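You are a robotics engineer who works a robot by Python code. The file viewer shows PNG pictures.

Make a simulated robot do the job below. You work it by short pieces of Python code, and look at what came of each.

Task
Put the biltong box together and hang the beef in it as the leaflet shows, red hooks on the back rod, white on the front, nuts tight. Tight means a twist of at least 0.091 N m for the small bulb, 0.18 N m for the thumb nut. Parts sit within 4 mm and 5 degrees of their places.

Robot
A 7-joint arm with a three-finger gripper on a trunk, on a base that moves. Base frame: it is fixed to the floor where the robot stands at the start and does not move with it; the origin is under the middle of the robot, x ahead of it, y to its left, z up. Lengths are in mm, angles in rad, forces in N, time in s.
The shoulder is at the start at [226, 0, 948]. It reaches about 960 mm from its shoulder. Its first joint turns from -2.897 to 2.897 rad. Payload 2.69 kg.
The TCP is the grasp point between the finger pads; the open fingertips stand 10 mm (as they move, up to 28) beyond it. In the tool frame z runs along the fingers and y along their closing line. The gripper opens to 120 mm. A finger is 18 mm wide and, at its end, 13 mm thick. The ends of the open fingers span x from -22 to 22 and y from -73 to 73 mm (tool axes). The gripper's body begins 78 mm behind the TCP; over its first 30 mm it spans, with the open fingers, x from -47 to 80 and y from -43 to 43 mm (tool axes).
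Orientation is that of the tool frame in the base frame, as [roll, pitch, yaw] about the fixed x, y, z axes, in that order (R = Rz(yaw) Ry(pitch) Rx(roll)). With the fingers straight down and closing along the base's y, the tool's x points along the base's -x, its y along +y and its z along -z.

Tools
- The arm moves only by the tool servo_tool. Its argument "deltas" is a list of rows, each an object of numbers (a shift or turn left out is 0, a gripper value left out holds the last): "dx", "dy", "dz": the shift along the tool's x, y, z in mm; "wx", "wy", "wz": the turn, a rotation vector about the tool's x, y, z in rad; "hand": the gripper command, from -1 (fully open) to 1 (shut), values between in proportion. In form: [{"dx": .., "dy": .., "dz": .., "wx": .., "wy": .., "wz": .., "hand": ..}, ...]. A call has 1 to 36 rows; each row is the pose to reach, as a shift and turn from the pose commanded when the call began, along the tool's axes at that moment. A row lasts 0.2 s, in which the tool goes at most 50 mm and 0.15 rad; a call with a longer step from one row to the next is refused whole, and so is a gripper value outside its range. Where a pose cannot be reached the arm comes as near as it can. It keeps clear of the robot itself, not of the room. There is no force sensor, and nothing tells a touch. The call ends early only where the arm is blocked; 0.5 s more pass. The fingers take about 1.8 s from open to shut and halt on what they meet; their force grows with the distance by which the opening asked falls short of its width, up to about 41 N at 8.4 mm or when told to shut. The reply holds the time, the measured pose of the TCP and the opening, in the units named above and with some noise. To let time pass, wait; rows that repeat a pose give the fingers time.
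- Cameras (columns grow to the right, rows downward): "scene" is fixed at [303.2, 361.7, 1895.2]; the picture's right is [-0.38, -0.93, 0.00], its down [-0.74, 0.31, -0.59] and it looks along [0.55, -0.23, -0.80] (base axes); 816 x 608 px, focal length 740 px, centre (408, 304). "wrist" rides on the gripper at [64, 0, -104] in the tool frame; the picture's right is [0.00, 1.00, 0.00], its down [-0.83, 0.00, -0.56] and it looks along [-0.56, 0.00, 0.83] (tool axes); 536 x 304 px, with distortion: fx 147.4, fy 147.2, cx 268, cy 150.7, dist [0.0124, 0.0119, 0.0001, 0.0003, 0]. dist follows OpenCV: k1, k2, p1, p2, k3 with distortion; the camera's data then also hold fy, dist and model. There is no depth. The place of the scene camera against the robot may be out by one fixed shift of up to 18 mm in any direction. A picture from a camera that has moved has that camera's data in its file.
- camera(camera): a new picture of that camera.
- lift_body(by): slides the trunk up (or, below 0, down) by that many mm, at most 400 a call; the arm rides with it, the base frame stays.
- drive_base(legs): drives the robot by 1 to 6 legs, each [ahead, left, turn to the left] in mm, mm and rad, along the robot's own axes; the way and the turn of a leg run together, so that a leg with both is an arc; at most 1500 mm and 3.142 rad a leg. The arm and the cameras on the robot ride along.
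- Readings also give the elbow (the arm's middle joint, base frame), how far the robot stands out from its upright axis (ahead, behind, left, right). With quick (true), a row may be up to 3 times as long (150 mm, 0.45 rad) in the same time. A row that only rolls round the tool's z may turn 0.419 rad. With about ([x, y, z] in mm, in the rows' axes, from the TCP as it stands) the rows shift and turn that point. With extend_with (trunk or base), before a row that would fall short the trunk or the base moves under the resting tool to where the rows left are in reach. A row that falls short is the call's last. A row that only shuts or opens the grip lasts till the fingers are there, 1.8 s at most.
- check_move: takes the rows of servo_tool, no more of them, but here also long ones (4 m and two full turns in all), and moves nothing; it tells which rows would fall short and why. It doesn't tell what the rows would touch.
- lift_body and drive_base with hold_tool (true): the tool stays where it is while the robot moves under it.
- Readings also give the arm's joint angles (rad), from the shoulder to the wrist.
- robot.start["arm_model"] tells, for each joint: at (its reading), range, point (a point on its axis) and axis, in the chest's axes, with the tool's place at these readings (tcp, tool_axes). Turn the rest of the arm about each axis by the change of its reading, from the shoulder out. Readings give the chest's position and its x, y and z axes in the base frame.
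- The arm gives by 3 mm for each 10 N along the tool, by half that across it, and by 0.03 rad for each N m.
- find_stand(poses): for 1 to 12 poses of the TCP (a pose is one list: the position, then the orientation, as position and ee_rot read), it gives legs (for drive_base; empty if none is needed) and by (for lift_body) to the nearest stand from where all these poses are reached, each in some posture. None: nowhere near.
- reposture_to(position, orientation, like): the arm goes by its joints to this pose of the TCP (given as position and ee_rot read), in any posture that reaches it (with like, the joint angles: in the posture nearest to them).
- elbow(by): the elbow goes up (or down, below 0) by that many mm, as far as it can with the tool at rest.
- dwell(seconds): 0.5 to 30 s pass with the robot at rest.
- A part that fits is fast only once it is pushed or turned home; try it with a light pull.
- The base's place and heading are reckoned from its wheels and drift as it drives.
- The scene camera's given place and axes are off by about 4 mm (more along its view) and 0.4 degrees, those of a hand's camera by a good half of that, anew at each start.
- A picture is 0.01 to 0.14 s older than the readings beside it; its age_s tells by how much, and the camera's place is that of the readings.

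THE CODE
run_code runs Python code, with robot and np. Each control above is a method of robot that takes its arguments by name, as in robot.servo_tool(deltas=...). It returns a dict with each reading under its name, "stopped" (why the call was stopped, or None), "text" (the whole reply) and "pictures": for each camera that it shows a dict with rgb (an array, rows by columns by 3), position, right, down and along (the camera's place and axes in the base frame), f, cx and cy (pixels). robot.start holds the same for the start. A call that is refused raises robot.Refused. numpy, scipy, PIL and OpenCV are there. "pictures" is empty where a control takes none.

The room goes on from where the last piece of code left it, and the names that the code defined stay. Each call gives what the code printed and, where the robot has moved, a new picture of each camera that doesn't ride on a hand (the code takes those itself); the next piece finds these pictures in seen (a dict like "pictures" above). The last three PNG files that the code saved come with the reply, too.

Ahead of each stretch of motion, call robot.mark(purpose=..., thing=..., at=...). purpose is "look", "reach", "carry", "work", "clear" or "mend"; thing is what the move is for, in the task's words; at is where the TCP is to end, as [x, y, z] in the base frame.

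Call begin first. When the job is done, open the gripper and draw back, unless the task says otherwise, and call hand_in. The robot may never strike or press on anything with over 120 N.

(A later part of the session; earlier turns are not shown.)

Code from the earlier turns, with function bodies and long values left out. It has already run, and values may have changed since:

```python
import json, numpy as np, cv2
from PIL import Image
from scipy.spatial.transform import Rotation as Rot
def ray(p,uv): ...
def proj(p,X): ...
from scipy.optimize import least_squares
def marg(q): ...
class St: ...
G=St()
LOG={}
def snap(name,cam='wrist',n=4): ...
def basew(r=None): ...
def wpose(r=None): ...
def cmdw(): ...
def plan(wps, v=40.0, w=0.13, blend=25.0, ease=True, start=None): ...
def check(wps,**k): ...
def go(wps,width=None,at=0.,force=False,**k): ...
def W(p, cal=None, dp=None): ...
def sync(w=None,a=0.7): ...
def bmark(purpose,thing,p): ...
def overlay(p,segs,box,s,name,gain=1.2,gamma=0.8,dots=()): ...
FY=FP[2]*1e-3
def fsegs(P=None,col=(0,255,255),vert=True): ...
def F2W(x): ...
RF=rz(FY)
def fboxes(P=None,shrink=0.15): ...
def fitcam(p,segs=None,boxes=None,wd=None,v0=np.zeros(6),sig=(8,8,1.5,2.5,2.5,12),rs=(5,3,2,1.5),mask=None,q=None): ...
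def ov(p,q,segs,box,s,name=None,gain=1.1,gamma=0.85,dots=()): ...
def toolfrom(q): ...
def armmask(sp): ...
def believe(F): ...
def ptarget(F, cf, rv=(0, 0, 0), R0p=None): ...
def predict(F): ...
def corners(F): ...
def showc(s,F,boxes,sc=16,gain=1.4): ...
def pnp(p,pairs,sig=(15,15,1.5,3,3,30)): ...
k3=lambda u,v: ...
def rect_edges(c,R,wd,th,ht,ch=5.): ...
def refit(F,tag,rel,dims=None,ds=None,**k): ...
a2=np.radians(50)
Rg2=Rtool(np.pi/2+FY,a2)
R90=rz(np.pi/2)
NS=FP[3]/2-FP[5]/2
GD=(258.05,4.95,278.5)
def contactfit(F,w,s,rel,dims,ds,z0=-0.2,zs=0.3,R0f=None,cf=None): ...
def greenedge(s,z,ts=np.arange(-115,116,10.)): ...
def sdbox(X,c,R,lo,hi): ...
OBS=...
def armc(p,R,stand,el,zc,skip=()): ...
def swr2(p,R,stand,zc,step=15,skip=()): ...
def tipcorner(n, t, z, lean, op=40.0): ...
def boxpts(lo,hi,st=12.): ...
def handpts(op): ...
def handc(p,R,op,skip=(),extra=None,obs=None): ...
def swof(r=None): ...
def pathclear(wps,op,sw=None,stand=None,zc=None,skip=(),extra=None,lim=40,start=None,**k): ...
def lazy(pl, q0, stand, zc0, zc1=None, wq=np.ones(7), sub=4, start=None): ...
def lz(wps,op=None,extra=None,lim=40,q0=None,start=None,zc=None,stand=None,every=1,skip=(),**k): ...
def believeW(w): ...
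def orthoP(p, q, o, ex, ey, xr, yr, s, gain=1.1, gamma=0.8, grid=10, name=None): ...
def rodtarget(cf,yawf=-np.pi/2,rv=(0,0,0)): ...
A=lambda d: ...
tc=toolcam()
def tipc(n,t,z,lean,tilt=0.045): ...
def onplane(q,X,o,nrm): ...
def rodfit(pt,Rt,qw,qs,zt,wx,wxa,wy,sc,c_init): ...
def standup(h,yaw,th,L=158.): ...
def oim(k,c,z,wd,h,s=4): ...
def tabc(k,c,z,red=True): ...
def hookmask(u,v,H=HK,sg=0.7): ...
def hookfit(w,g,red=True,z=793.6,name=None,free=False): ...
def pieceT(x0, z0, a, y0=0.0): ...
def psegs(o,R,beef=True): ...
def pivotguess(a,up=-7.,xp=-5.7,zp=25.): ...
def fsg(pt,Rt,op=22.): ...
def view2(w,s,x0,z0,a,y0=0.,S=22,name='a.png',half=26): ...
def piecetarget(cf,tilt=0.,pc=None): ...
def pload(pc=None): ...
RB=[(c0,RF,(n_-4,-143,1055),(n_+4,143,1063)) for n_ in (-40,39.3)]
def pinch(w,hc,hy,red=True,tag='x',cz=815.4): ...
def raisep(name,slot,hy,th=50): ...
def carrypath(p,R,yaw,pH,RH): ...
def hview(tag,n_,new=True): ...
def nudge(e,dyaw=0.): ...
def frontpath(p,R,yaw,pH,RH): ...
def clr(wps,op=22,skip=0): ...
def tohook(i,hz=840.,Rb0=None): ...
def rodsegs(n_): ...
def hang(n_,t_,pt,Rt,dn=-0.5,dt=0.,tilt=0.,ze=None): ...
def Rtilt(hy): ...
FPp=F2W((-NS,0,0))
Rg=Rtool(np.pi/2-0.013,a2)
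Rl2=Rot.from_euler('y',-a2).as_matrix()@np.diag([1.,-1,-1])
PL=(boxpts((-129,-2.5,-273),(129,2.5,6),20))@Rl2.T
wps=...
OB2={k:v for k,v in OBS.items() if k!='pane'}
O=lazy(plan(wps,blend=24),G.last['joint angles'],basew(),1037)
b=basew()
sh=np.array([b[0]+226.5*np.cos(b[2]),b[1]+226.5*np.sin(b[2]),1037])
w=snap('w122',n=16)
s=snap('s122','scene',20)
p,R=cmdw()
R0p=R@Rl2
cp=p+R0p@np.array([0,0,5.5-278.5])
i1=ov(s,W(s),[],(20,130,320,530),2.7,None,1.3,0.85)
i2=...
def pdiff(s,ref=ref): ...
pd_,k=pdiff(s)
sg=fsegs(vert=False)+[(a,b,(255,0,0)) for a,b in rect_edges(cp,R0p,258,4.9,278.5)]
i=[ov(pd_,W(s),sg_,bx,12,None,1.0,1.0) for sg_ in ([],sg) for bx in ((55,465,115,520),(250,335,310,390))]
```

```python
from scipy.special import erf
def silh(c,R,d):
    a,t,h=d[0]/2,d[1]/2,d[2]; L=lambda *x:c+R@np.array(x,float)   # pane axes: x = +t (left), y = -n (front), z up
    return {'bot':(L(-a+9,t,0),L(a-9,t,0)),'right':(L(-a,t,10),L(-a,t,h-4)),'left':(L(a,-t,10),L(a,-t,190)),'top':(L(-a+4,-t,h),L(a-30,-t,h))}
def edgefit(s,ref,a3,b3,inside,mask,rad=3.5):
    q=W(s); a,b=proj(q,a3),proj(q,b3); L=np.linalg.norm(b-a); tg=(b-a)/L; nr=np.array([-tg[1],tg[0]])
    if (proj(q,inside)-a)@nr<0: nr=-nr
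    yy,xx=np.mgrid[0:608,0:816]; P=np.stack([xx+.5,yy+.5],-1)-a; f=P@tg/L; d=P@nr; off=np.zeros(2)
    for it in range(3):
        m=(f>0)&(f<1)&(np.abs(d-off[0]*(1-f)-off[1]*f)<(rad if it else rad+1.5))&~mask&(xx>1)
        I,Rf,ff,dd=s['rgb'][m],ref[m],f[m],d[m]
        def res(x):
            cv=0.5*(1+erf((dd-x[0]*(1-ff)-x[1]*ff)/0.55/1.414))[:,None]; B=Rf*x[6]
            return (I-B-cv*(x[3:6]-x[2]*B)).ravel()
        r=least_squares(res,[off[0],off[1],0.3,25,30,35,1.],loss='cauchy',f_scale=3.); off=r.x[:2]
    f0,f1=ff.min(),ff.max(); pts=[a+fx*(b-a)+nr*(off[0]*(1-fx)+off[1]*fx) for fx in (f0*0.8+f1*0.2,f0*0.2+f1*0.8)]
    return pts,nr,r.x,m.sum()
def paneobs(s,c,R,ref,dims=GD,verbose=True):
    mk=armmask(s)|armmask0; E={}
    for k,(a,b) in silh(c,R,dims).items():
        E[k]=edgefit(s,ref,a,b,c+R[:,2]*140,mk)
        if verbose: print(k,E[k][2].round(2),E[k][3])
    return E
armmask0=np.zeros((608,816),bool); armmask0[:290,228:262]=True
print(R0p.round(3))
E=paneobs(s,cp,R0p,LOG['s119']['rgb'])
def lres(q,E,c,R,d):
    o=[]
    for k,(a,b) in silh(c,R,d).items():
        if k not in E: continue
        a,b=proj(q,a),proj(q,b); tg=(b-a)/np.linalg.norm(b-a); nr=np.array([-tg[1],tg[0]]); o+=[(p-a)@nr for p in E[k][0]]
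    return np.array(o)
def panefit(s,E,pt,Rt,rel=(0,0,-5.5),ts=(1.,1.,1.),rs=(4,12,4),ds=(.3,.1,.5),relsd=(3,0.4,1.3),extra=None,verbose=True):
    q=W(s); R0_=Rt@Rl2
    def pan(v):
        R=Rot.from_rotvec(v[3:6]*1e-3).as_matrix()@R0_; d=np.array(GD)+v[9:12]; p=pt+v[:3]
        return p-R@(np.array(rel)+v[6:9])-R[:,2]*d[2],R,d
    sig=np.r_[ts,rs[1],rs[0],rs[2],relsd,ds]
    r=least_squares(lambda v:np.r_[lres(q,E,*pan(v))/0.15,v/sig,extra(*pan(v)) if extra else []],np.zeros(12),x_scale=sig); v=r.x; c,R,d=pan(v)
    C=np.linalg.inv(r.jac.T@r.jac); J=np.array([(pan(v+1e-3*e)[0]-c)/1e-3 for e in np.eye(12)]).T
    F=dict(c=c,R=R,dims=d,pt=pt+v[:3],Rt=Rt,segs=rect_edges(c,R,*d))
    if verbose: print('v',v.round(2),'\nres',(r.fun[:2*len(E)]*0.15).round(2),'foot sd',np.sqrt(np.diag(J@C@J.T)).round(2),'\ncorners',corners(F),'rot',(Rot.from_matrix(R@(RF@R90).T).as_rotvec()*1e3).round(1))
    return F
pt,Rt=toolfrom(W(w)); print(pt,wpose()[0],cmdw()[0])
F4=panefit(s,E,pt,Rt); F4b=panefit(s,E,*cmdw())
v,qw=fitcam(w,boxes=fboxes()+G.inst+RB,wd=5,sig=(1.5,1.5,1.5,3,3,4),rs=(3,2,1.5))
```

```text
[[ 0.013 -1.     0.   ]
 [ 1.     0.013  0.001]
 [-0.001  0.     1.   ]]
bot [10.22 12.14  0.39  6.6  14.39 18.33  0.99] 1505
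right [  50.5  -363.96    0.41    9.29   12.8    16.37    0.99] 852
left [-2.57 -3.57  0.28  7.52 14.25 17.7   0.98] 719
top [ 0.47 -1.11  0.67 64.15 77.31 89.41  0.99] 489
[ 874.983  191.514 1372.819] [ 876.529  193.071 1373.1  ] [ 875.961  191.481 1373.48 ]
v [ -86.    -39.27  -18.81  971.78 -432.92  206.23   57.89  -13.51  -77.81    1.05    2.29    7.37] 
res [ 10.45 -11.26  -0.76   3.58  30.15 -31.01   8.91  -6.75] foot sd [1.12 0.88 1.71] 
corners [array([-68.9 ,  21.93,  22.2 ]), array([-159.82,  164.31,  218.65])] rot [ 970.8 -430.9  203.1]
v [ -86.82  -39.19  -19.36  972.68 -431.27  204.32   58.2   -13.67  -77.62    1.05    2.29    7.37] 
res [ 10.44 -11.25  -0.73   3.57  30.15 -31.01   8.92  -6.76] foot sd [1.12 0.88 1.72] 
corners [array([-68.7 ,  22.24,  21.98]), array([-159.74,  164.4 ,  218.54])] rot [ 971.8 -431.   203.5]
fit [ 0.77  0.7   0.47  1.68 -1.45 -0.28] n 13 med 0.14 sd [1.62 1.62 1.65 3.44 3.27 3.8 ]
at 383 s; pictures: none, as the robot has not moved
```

```python
def edgefit(s,ref,a3,b3,inside,mask,rad=3.5):
    q=W(s); a,b=proj(q,a3),proj(q,b3); L=np.linalg.norm(b-a); tg=(b-a)/L; nr=np.array([-tg[1],tg[0]])
    if (proj(q,inside)-a)@nr<0: nr=-nr
    yy,xx=np.mgrid[0:608,0:816]; P=np.stack([xx+.5,yy+.5],-1)-a; f=P@tg/L; d=P@nr; off=np.zeros(2)
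    for it in range(3):
        m=(f>0)&(f<1)&(np.abs(d-off[0]*(1-f)-off[1]*f)<(rad if it else 7))&~mask&(xx>1)
        I,Rf,ff,dd=s['rgb'][m],ref[m],f[m],d[m]; Y=(I-Rf).ravel(); E3=np.tile(np.eye(3),(len(ff),1))
        def res(o):
            cv=np.repeat(0.5*(1+erf((dd-o[0]*(1-ff)-o[1]*ff)/0.55/1.414)),3)[:,None]; Rr=Rf.reshape(-1,1)
            M=np.hstack([-cv*Rr,cv*E3,Rr]); wt=np.ones(len(Y))
            for _ in range(3):
                x=np.linalg.lstsq(M*wt[:,None],Y*wt,rcond=None)[0]; e=Y-M@x; wt=1/np.sqrt(1+(e/5)**2)
            return np.sum(np.log1p((e/5)**2)),x
        if it==0: off=np.array(min(((a_,b_) for a_ in np.arange(-5,5.1,1) for b_ in np.arange(-5,5.1,1) if abs(a_-b_)<=3),key=lambda o:res(o)[0]))
        else: off=minimize(lambda o:res(o)[0],off,method='Nelder-Mead',options=dict(xatol=0.01,fatol=0.01,initial_simplex=[off,off+[.3,0],off+[0,.3]])).x
    f0,f1=ff.min(),ff.max(); pts=[a+fx*(b-a)+nr*(off[0]*(1-fx)+off[1]*fx) for fx in (f0*0.8+f1*0.2,f0*0.2+f1*0.8)]
    return pts,nr,np.r_[off,res(off)[1]],m.sum()
from scipy.optimize import minimize
E=paneobs(s,cp,R0p,LOG['s119']['rgb'])
F4=panefit(s,E,pt,Rt); F4b=panefit(s,E,*cmdw())
pd_,k=pdiff(s,LOG['s119']['rgb'])
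def showp(pd_,F):
    sg=fsegs(vert=False)+[(a,b,(255,0,0)) for a,b in F['segs']]
    i=[ov(pd_,W(s),sg,bx,12,None,1.0,1.0) for bx in ((55,465,115,520),(250,335,310,390),(0,330,60,385),(215,210,275,265))]
    Image.fromarray(np.vstack([np.hstack(i[:2]),np.hstack(i[2:])])).save('b.png')
showp(pd_,F4)
```

```text
bot [ 0.93  2.76  0.31 15.1  21.65 25.61 -0.06] 1496
right [ 2.12  3.13  0.27 14.62 19.47 23.18 -0.16] 637
left [-2.58 -3.56  0.27  7.33 14.03 17.52 -0.02] 720
top [ 0.45 -1.17  0.67 65.52 78.7  90.92 -0.01] 490
v [ 0.72  0.32  0.55 -1.19 -7.12 -5.96 -2.98  0.12 -0.92  0.16 -0.02 -0.45] 
res [-0.04  0.13  0.14 -0.09 -0.07  0.02 -0.03 -0.  ] foot sd [0.45 0.17 0.75] 
corners [array([ -86.55, -130.7 ,   17.22]), array([-84.14, 127.5 ,  16.54])] rot [-2.8 -6.6 -9.3]
v [ 0.02  0.33  0.25 -1.53 -6.34 -8.05 -2.94  0.   -0.42  0.22 -0.02 -0.45] 
res [-0.07  0.16  0.15 -0.08 -0.06  0.   -0.04 -0.  ] foot sd [0.45 0.17 0.75] 
corners [array([ -86.38, -130.75,   17.06]), array([-84.13, 127.52,  16.42])] rot [-2.6 -6.3 -8.7]
at 383 s; pictures: b.png
```

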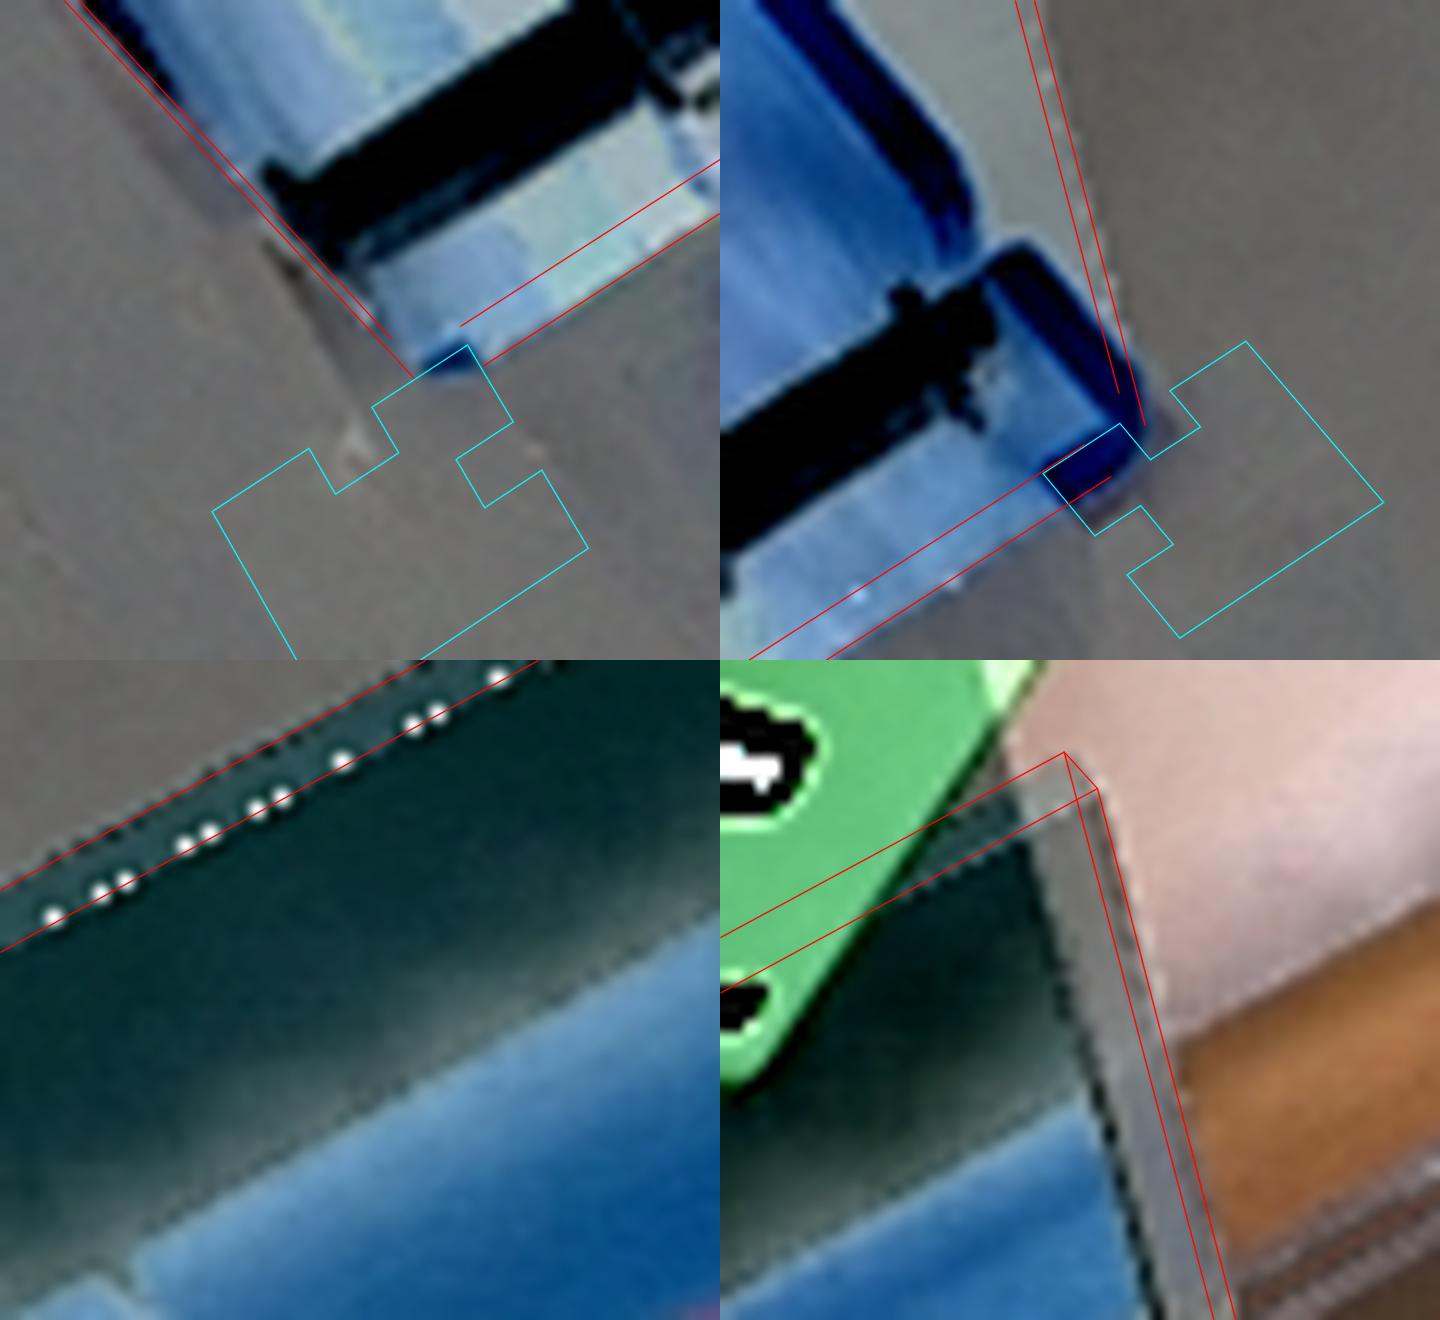

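```python
qw=W(w)
sg=fsegs(vert=False)+[(a,b,(255,0,0)) for a,b in F4['segs'] if abs(a[2]-b[2])<5 and a[2]>1300]
i=[ov(w,qw,sg_,bx,9,None,1.1,0.9) for bx in ((245,0,290,110),(245,105,290,215)) for sg_ in ([],sg)]
Image.fromarray(np.hstack(i)).save('a.png')
for nm in ('w121','w122'):
  a=LOG[nm]['rgb']; 
  for y0,y1 in ((25,35),(50,60),(90,100)):
    pr=(a[y0:y1,256:280,2]-a[y0:y1,256:280,0]).mean(0); base=np.linspace(pr[:5].mean(),pr[-5:].mean(),len(pr)); e=np.clip(pr-base,0,None); e[e<e.max()*0.2]=0
    x=256.5+(e*np.arange(len(e))).sum()/e.sum(); o,d=tc['position'],ray(tc,(x,(y0+y1)/2)); 
    d=d[1] if isinstance(d,tuple) else d
    o2,d2=Rl2.T@o,Rl2.T@d; X=o2+d2*(6.3-o2[2])/d2[2]; print(nm,y0,round(x,2),X.round(2))
```

```text
w121 25 266.36 [119.33   0.49   6.3 ]
w121 50 267.25 [87.79 -0.58  6.3 ]
w121 90 267.64 [43.47 -1.19  6.3 ]
w122 25 268.17 [119.35  -1.33   6.3 ]
w122 50 268.53 [87.8 -1.8  6.3]
w122 90 267.17 [43.47 -0.78  6.3 ]
at 383 s; pictures: a.png
```

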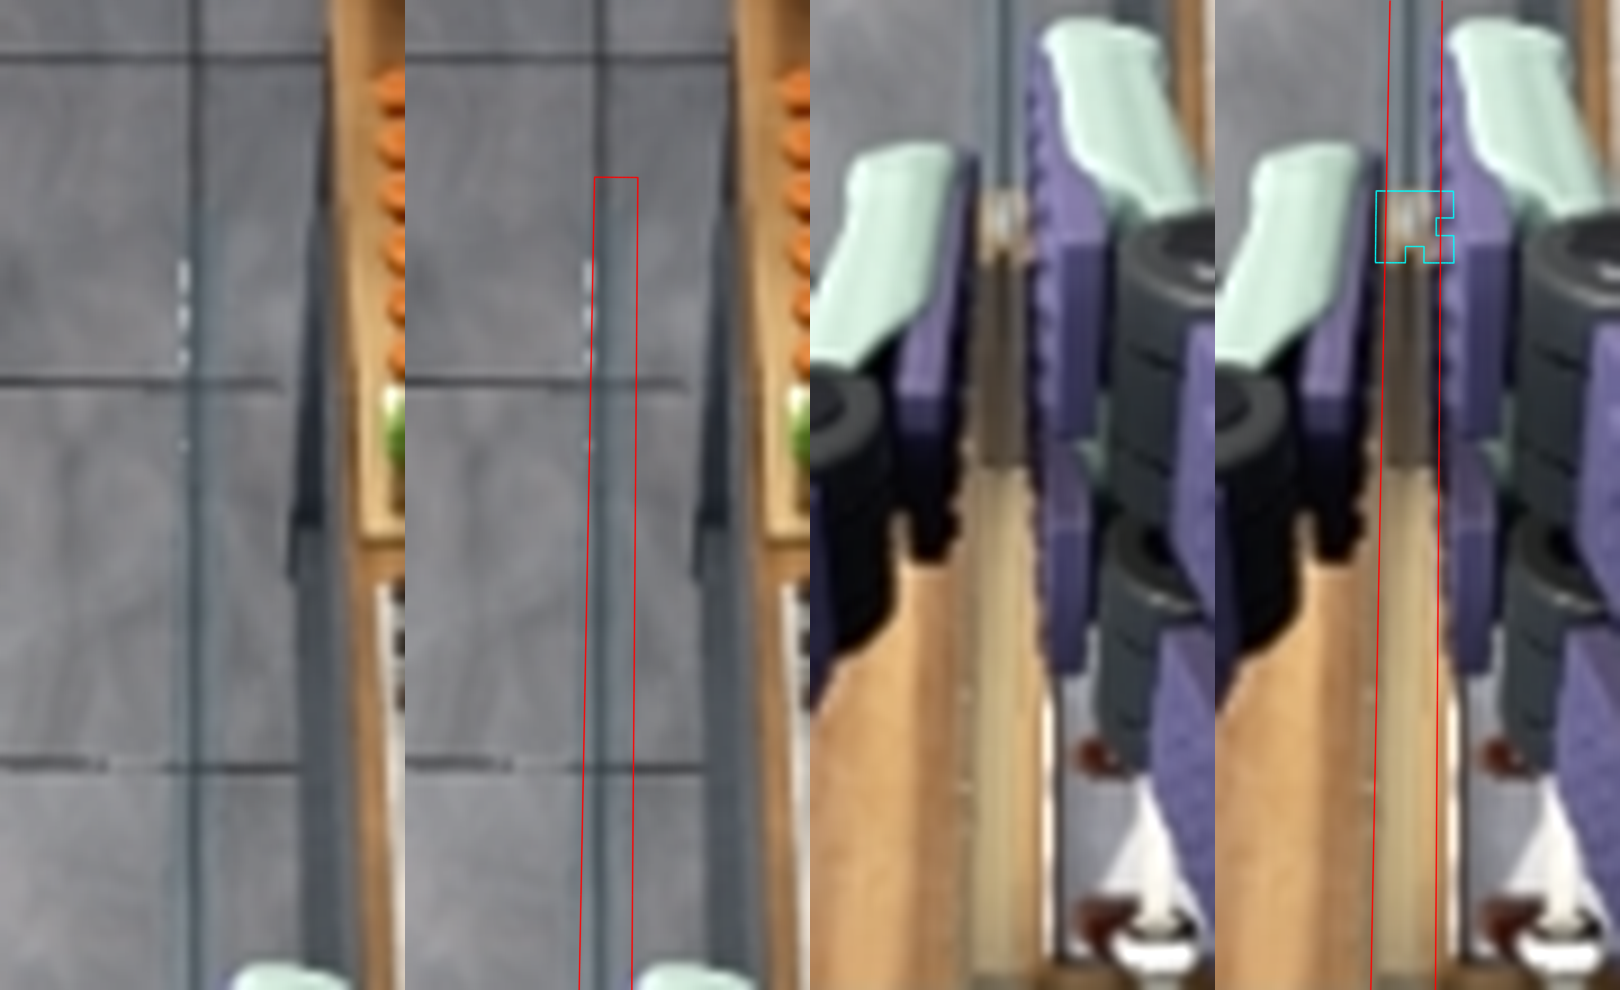

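```python
believe(F4); TI=0.02
r=go([ptarget(F4,(-NS,-0.3,11),(TI*0.7,0,-0.001),R90),ptarget(F4,(-NS,0.0,5.3),(TI,0,-0.001),R90)+(0.5,)],v=6,w=0.012,blend=3)
def pview(tag,F,**k):
    global s,w,pd_
    w=snap('w'+tag,n=12); s=snap('s'+tag,'scene',20); c,R=predict(F)
    E=paneobs(s,c,R,LOG['s119']['rgb'],verbose=False); pt,Rt=toolfrom(W(w)); print('cam-cmd',(pt-cmdw()[0]).round(1),(Rot.from_matrix(Rt@cmdw()[1].T).as_rotvec()*1e3).round(1),'read-cmd',(wpose()[0]-cmdw()[0]).round(1))
    Fn=panefit(s,E,pt+[0.5,0.3,0.5],Rt,rel=(-3,0,-6.3),relsd=(1,0.4,1),**k); pd_,_=pdiff(s,LOG['s119']['rgb']); showp(pd_,Fn); return Fn,E
F5,E5=pview('123',F4)
```

```text
t=384.9 stop=None TCP(w)=[ 879.1  186.3 1361.5] zax=[ 0.004  0.778 -0.628] yaw=1.553 grip=5.3 q=[ 0.023  2.033 -0.648  1.449 -1.286  1.581  0.255] elbow(w)=[ 931. -209. 1221.] chestz=1035 base=[454.4, -100.5, 0.31]
   meas-cmd [ 3.1 -1.  -0.2] [-0.002 -0.001 -0.002]
cam-cmd [ 0.5 -1.5 -1.2] [1.3 3.2 0.3] read-cmd [ 3.1 -1.  -0.2]
v [ 0.59 -0.05  0.19 -3.92 -8.95 -5.75  0.04  0.09 -0.2   0.16 -0.03 -0.55] 
res [-0.03  0.14  0.16 -0.09 -0.11  0.06 -0.05 -0.01] foot sd [0.45 0.17 0.75] 
corners [array([ -85.7 , -130.77,    2.54]), array([-85.61, 127.39,   7.34])] rot [18.6  1.  -0.3]
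at 385 s; pictures: scene, b.png
```

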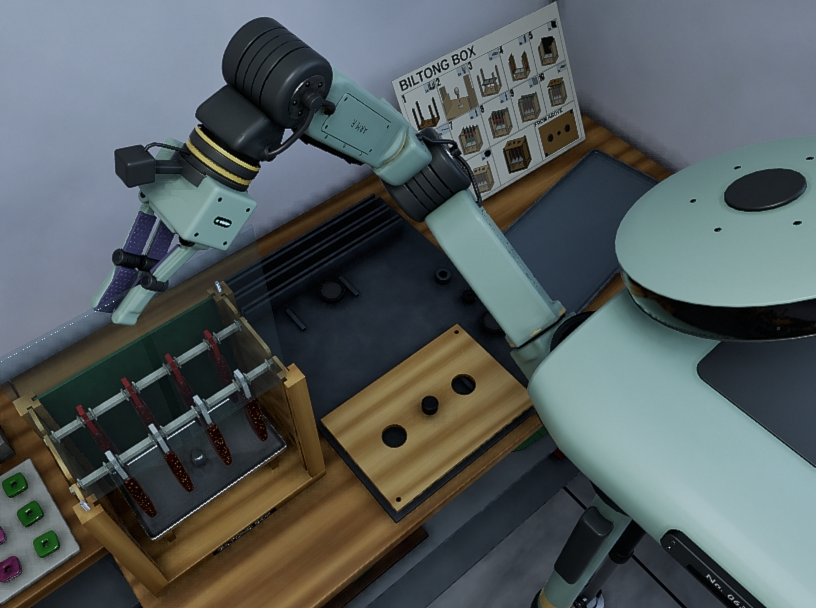

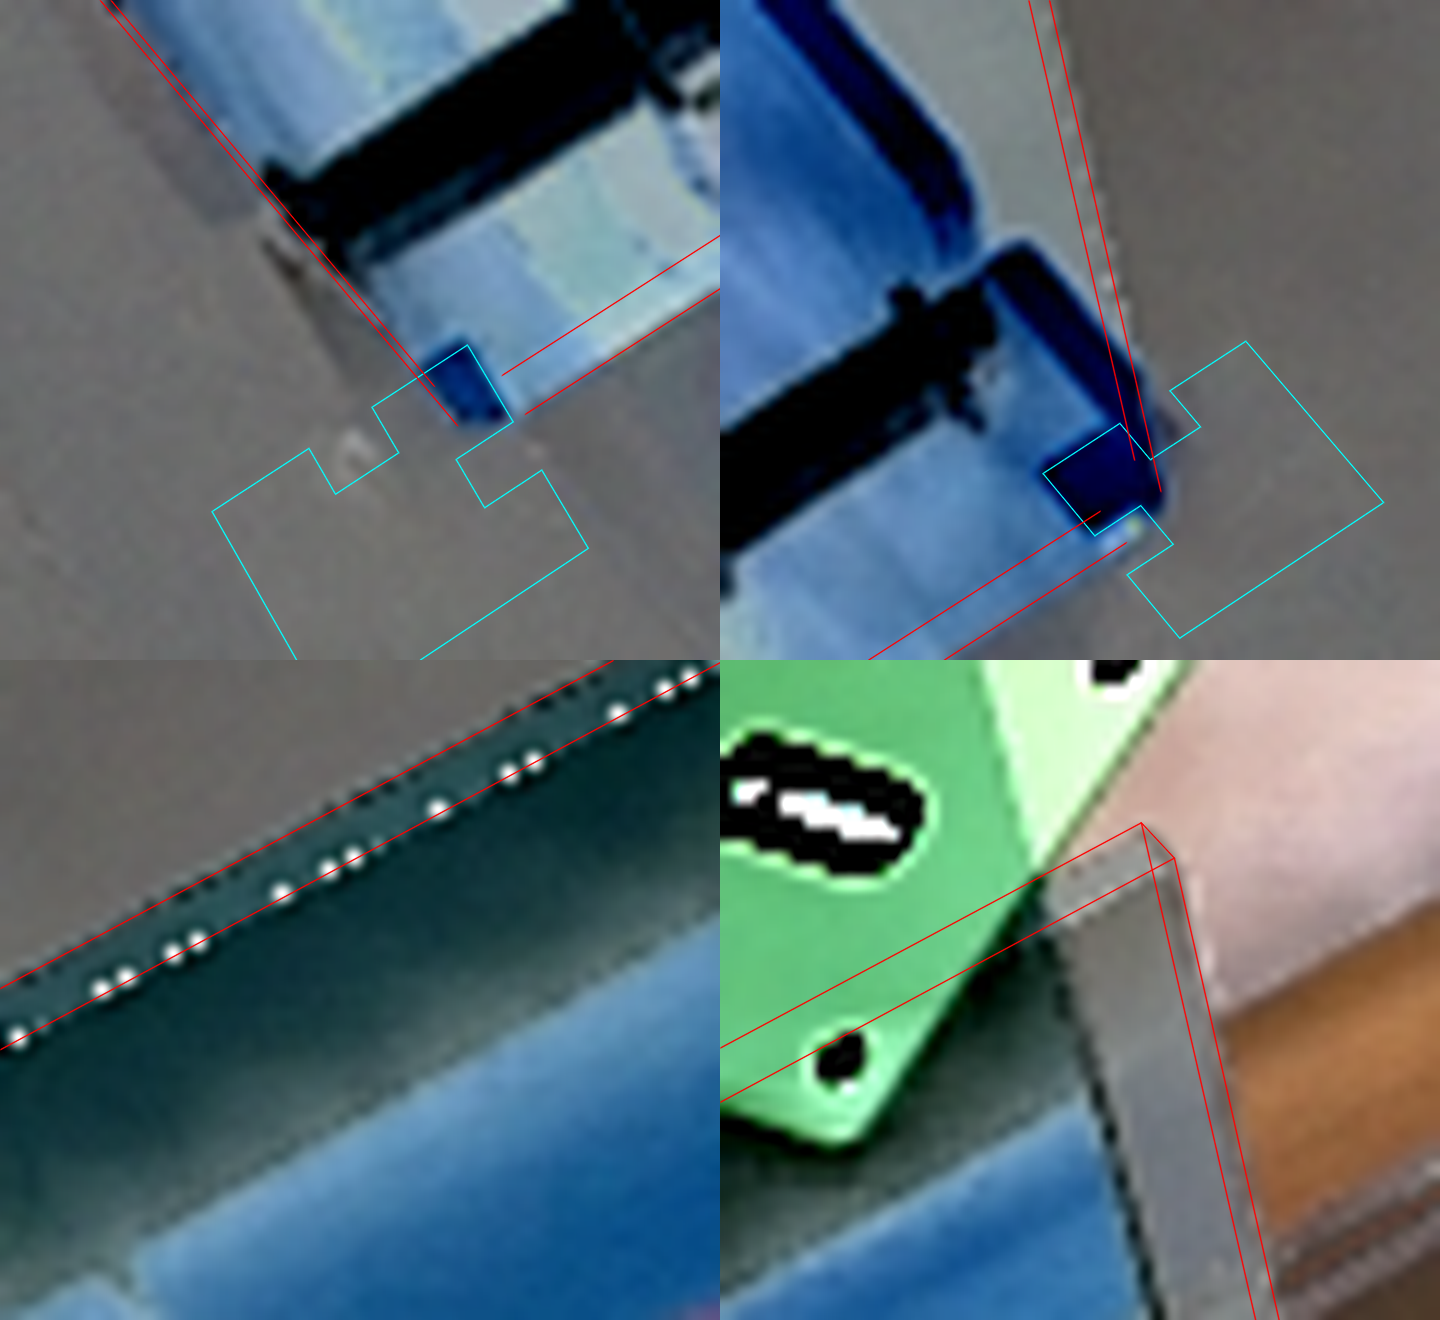

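```python
believe(F5)
r=go([ptarget(F5,(-NS+0.1,0.1,3.9),(TI,0,0),R90),ptarget(F5,(-NS+0.1,0.1,0.0),(TI,0,0),R90)+(0.7,)],v=2.,w=0.012,blend=0)
F6,E6=pview('124',F5)
```

```text
t=386.2 stop=None TCP(w)=[ 876.5  188.1 1355.6] zax=[ 0.001  0.78  -0.626] yaw=1.558 grip=5.3 q=[ 0.014  2.014 -0.642  1.471 -1.306  1.585  0.267] elbow(w)=[ 939. -209. 1216.] chestz=1038 base=[454.4, -100.4, 0.31]
   meas-cmd [ 0.4  0.7 -0.6] [-0.002 -0.004  0.001]
cam-cmd [-0.9  0.9 -0.4] [-3.1 -1.8  1.7] read-cmd [ 0.4  0.7 -0.6]
v [-0.02 -0.58  0.1  -0.11 -6.73 -4.87  0.58 -0.   -0.11  0.17 -0.02 -0.41] 
res [-0.04  0.13  0.1  -0.04 -0.08  0.04  0.03 -0.08] foot sd [0.45 0.17 0.76] 
corners [array([ -87.07, -128.73,   -2.71]), array([-87.73, 129.43,   2.63])] rot [20.7  0.2  2.6]
at 386 s; pictures: scene, b.png
```

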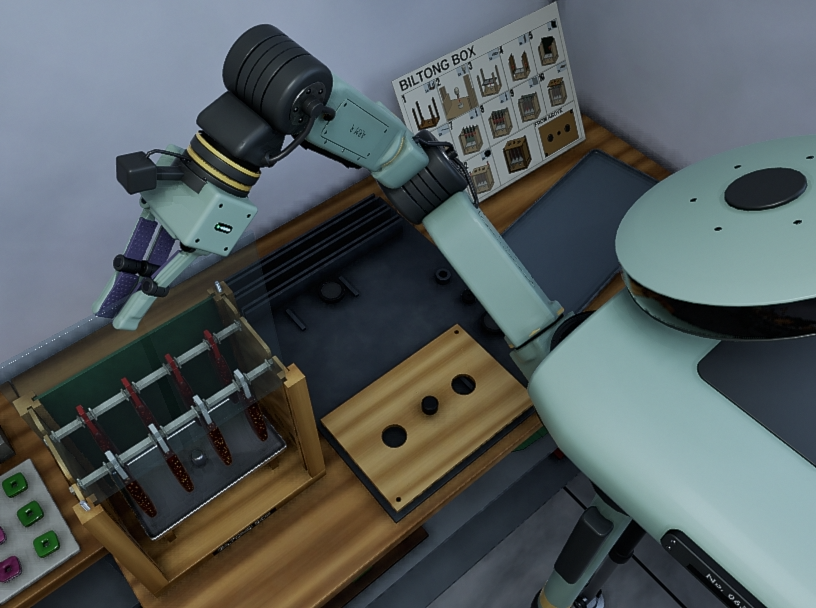

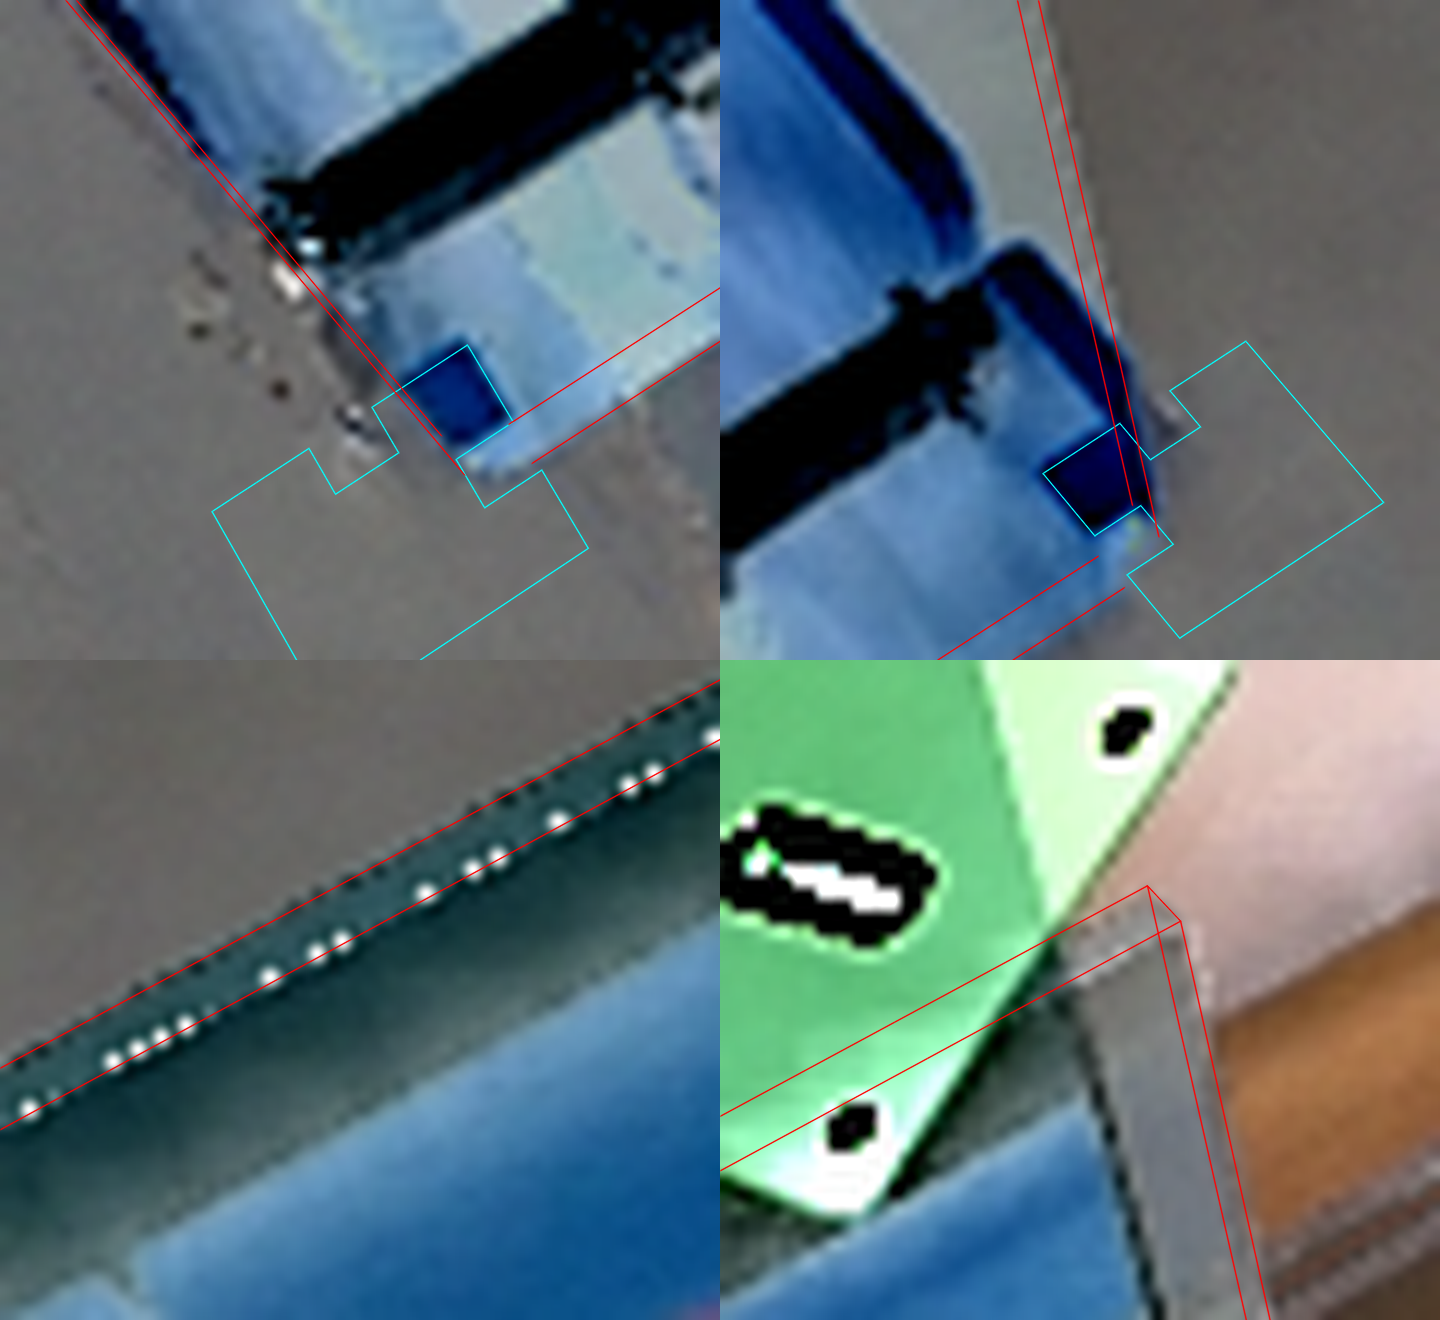

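```python
believe(F6)
bmark('work','clear front pane',ptarget(F6,(-NS,0,-280),R0p=R90)[0])
r=go([ptarget(F6,(-NS,0.1,-0.8),(0.018,0,0),R90),ptarget(F6,(-NS,0.0,-7.0),(0.006,0,0),R90)+(0.8,)],v=2.,w=0.008,blend=0)
F7,E7=pview('125',F6)
```

```text
t=387.8 stop=None TCP(w)=[ 877.6  191.4 1349.6] zax=[ 0.003  0.776 -0.631] yaw=1.561 grip=5.3 q=[ 0.012  2.007 -0.654  1.482 -1.309  1.58   0.269] elbow(w)=[ 936. -206. 1215.] chestz=1038 base=[454.5, -100.5, 0.31]
   meas-cmd [ 1.5 -0.2  0.1] [ 0.009 -0.004  0.002]
cam-cmd [ 0.1 -1.3  0.2] [ 7.8 -3.2 -1. ] read-cmd [ 1.5 -0.2  0.1]
v [-0.35 -0.05 -0.17 -0.06 -5.87 -2.93  0.06 -0.06  0.17  0.13 -0.01 -0.27] 
res [-0.05  0.1   0.03  0.01 -0.02 -0.01  0.08 -0.11] foot sd [0.45 0.17 0.76] 
corners [array([ -85.98, -127.42,   -8.65]), array([-86.23, 130.73,  -5.06])] rot [13.9 -2.3  0.9]
at 388 s; pictures: scene, b.png
```

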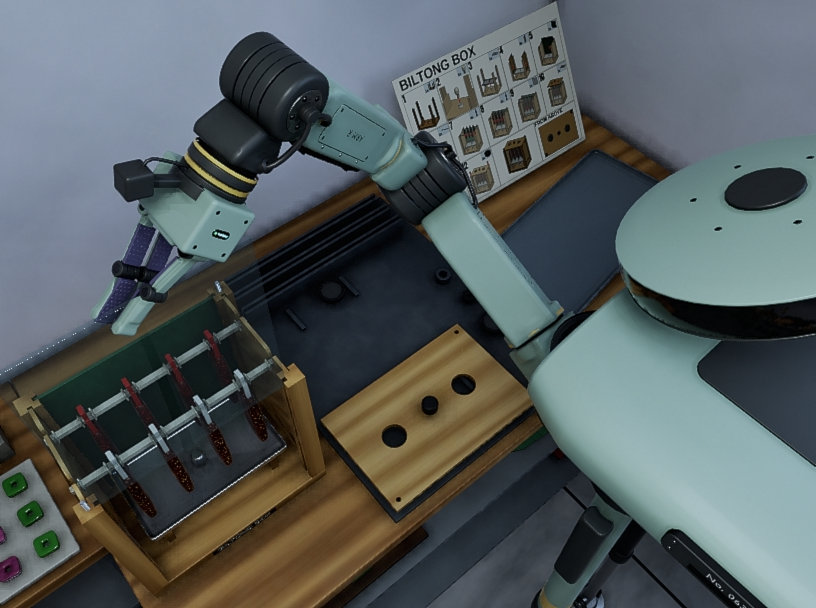

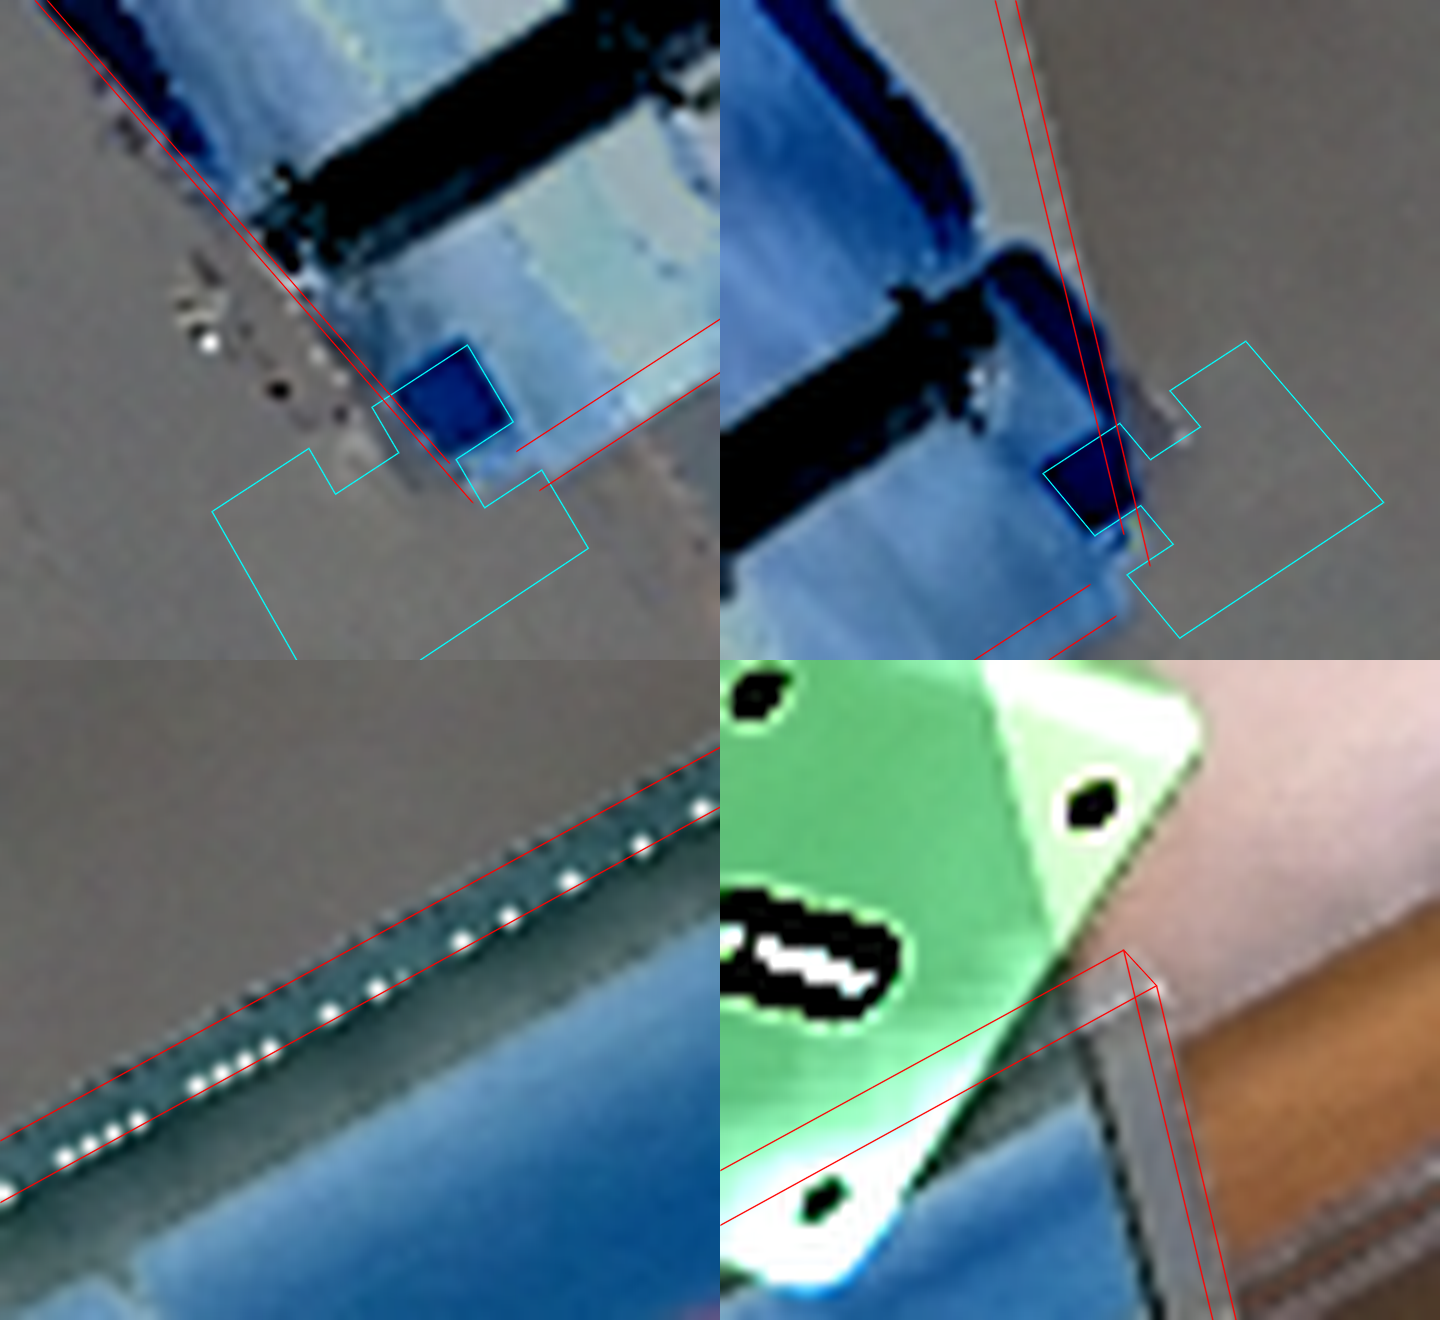

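```python
wps=[ptarget(F6,(-NS-0.2,-0.5,-35),(-0.001,0,0),R90)+(0.45,),ptarget(F6,(-NS-0.2,0.0,-267),(0.0,0,0),R90)]
print(check(wps,v=22.))
r=go(wps,v=22.)
s=snap('s126','scene',16); w=snap('w126',n=8); pt,Rt=toolfrom(W(w))
print('cam-cmd',(pt-cmdw()[0]).round(1),(Rot.from_matrix(Rt@cmdw()[1].T).as_rotvec()*1e3).round(1))
c,R=predict(F6); ov(s,W(s),fsegs(vert=False)+[(a,b,(255,0,0)) for a,b in rect_edges(c,R,*GD)],(20,260,360,608),3.4,'a.png',1.3,0.85)
ov(w,W(w),fsegs(vert=False),(130,0,410,220),4.5,'b.png')
```

```text
(16, 'every row is in reach')
t=391.4 stop=None TCP(w)=[ 875.8  194.  1090.3] zax=[ 0.004  0.772 -0.636] yaw=1.559 grip=5.3 q=[ 0.211  1.522 -0.939  2.147 -1.604  1.312  0.414] elbow(w)=[ 982. -271. 1043.] chestz=1038 base=[454.4, -100.5, 0.31]
   meas-cmd [-0.2  0.8  0.8] [ 0.009 -0.004 -0.   ]
cam-cmd [ 0.5 -0.1 -0.4] [10.7 -2.5 -0.8]
at 391 s; pictures: scene, a.png, b.png
```

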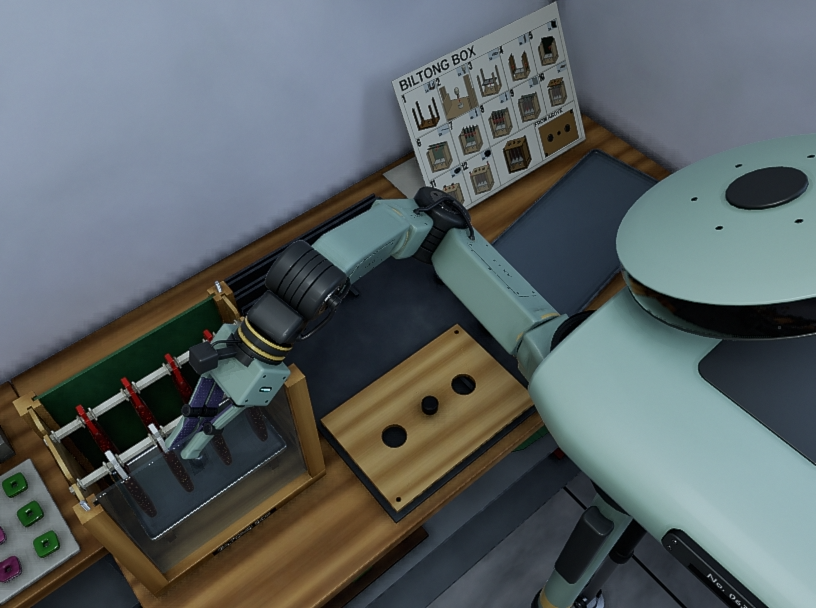

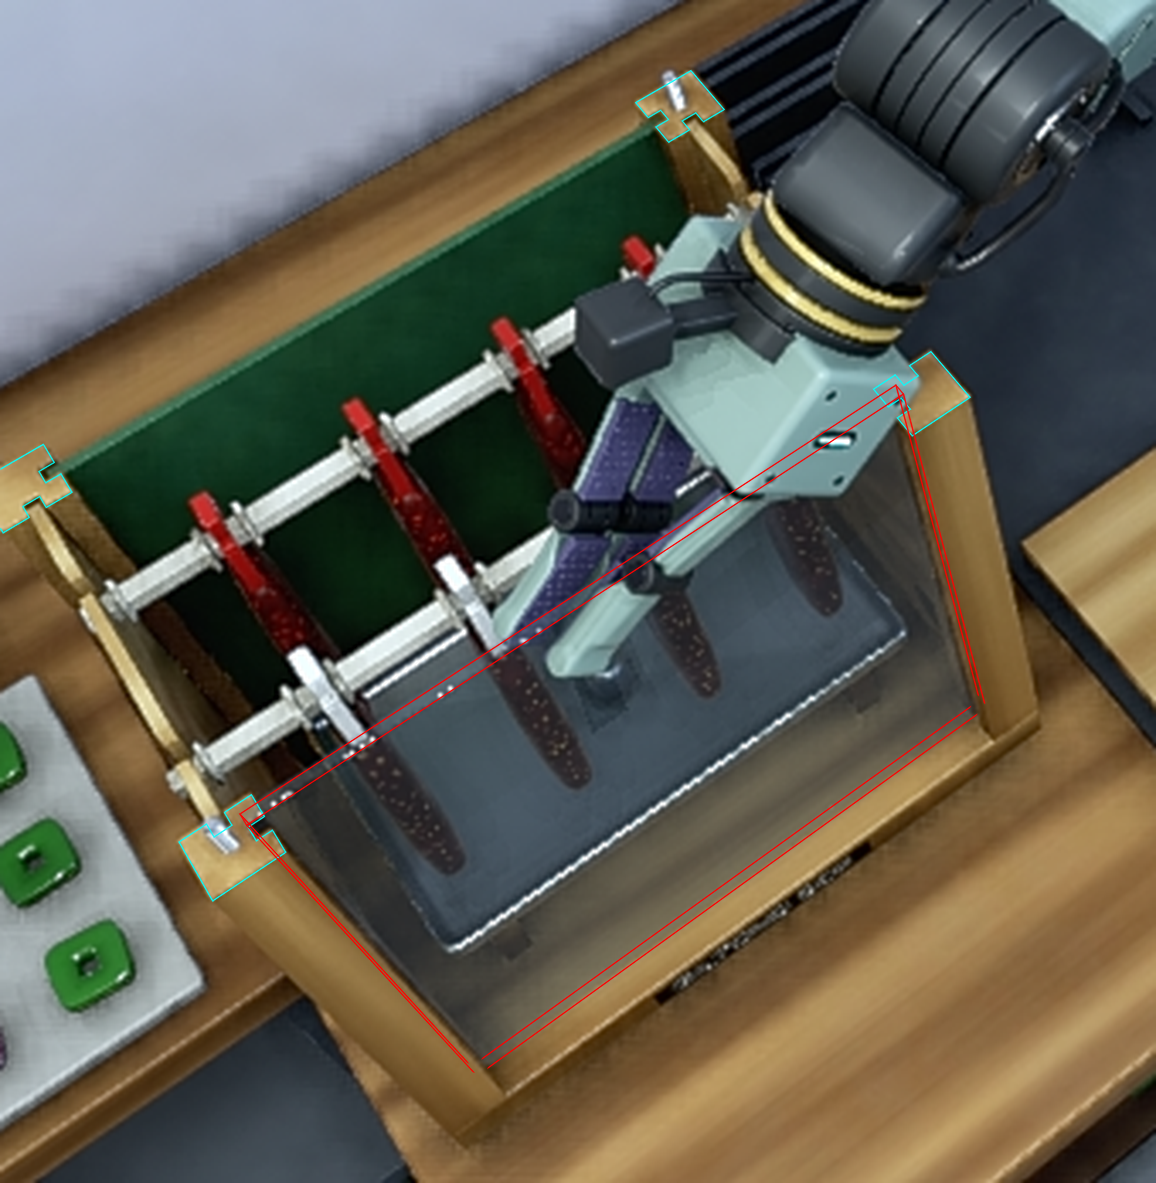

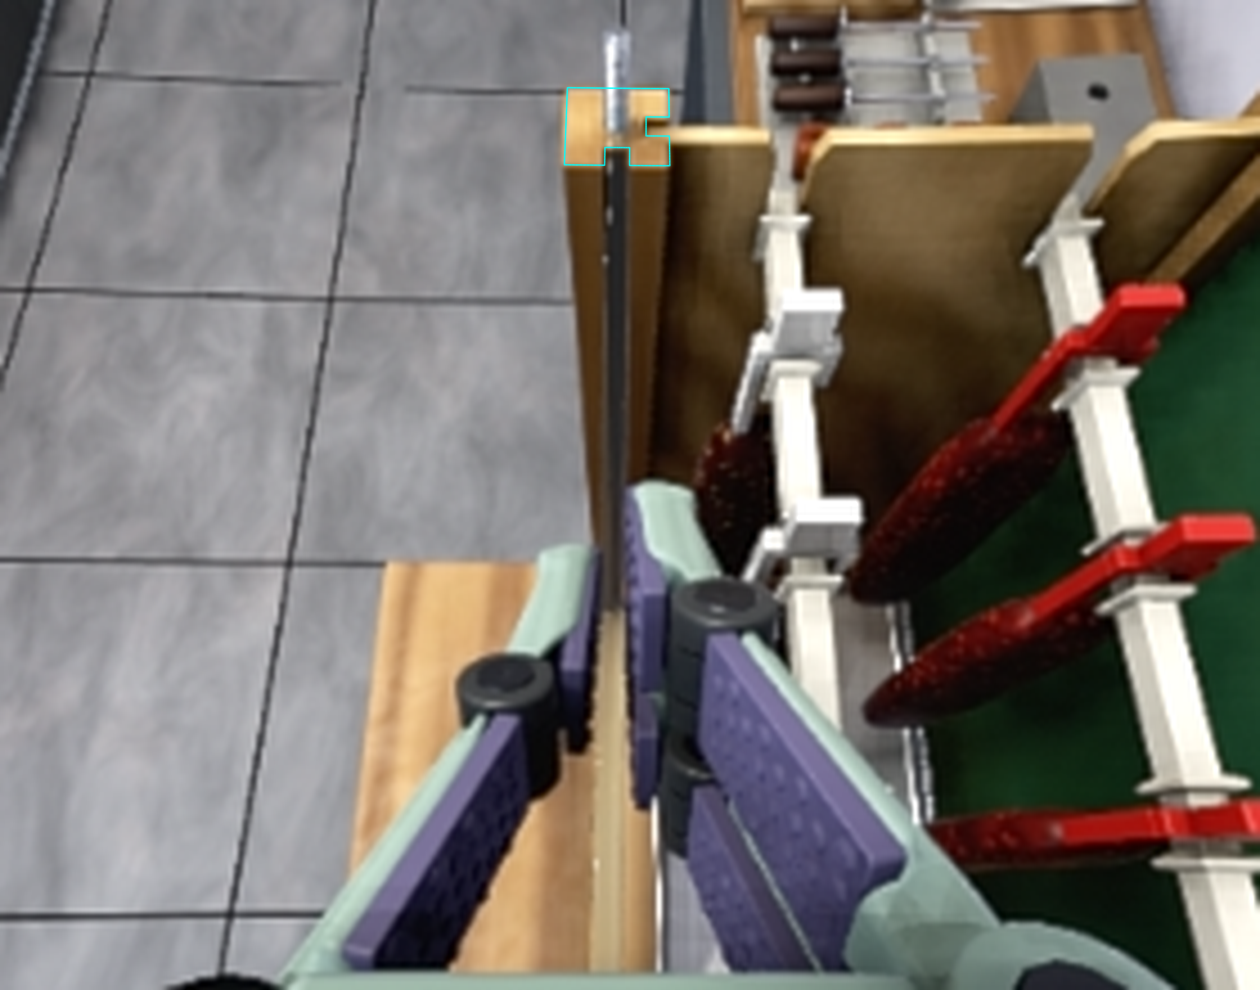

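```python
r=go([ptarget(F6,(-NS-0.2,0.0,-281.0),(0.003,0,0),R90)],v=4.)
s=snap('s127','scene',16); w=snap('w127',n=8); pt,Rt=toolfrom(W(w))
print('cam-cmd',(pt-cmdw()[0]).round(1),(Rot.from_matrix(Rt@cmdw()[1].T).as_rotvec()*1e3).round(1))
c=F2W((-NS,0,805.2)); pd_,_=pdiff(s,LOG['s119']['rgb']); sg=fsegs(vert=False)+[(a,b,(255,0,0)) for a,b in rect_edges(c,RF@R90,*GD)]
i=[ov(p_,W(s),sg_,bx,9,None,1.2,0.9) for p_,sg_ in ((s,[]),(pd_,sg)) for bx in ((70,470,150,530),(140,540,220,600))]
Image.fromarray(np.vstack([np.hstack(i[:2]),np.hstack(i[2:])])).save('a.png')
ov(w,W(w),fsegs(vert=False),(240,0,300,70),12,'b.png')
```

```text
t=392.7 stop=None TCP(w)=[ 877.7  193.2 1078.8] zax=[ 0.003  0.772 -0.636] yaw=1.560 grip=5.3 q=[ 0.223  1.501 -0.958  2.166 -1.621  1.302  0.414] elbow(w)=[ 981. -273. 1033.] chestz=1039 base=[454.4, -100.4, 0.31]
   meas-cmd [1.8 0.8 3.3] [ 0.006 -0.004  0.001]
cam-cmd [ 0.7 -1.1  3.3] [ 5.7 -2.2  2.3]
at 393 s; pictures: scene, a.png, b.png
```

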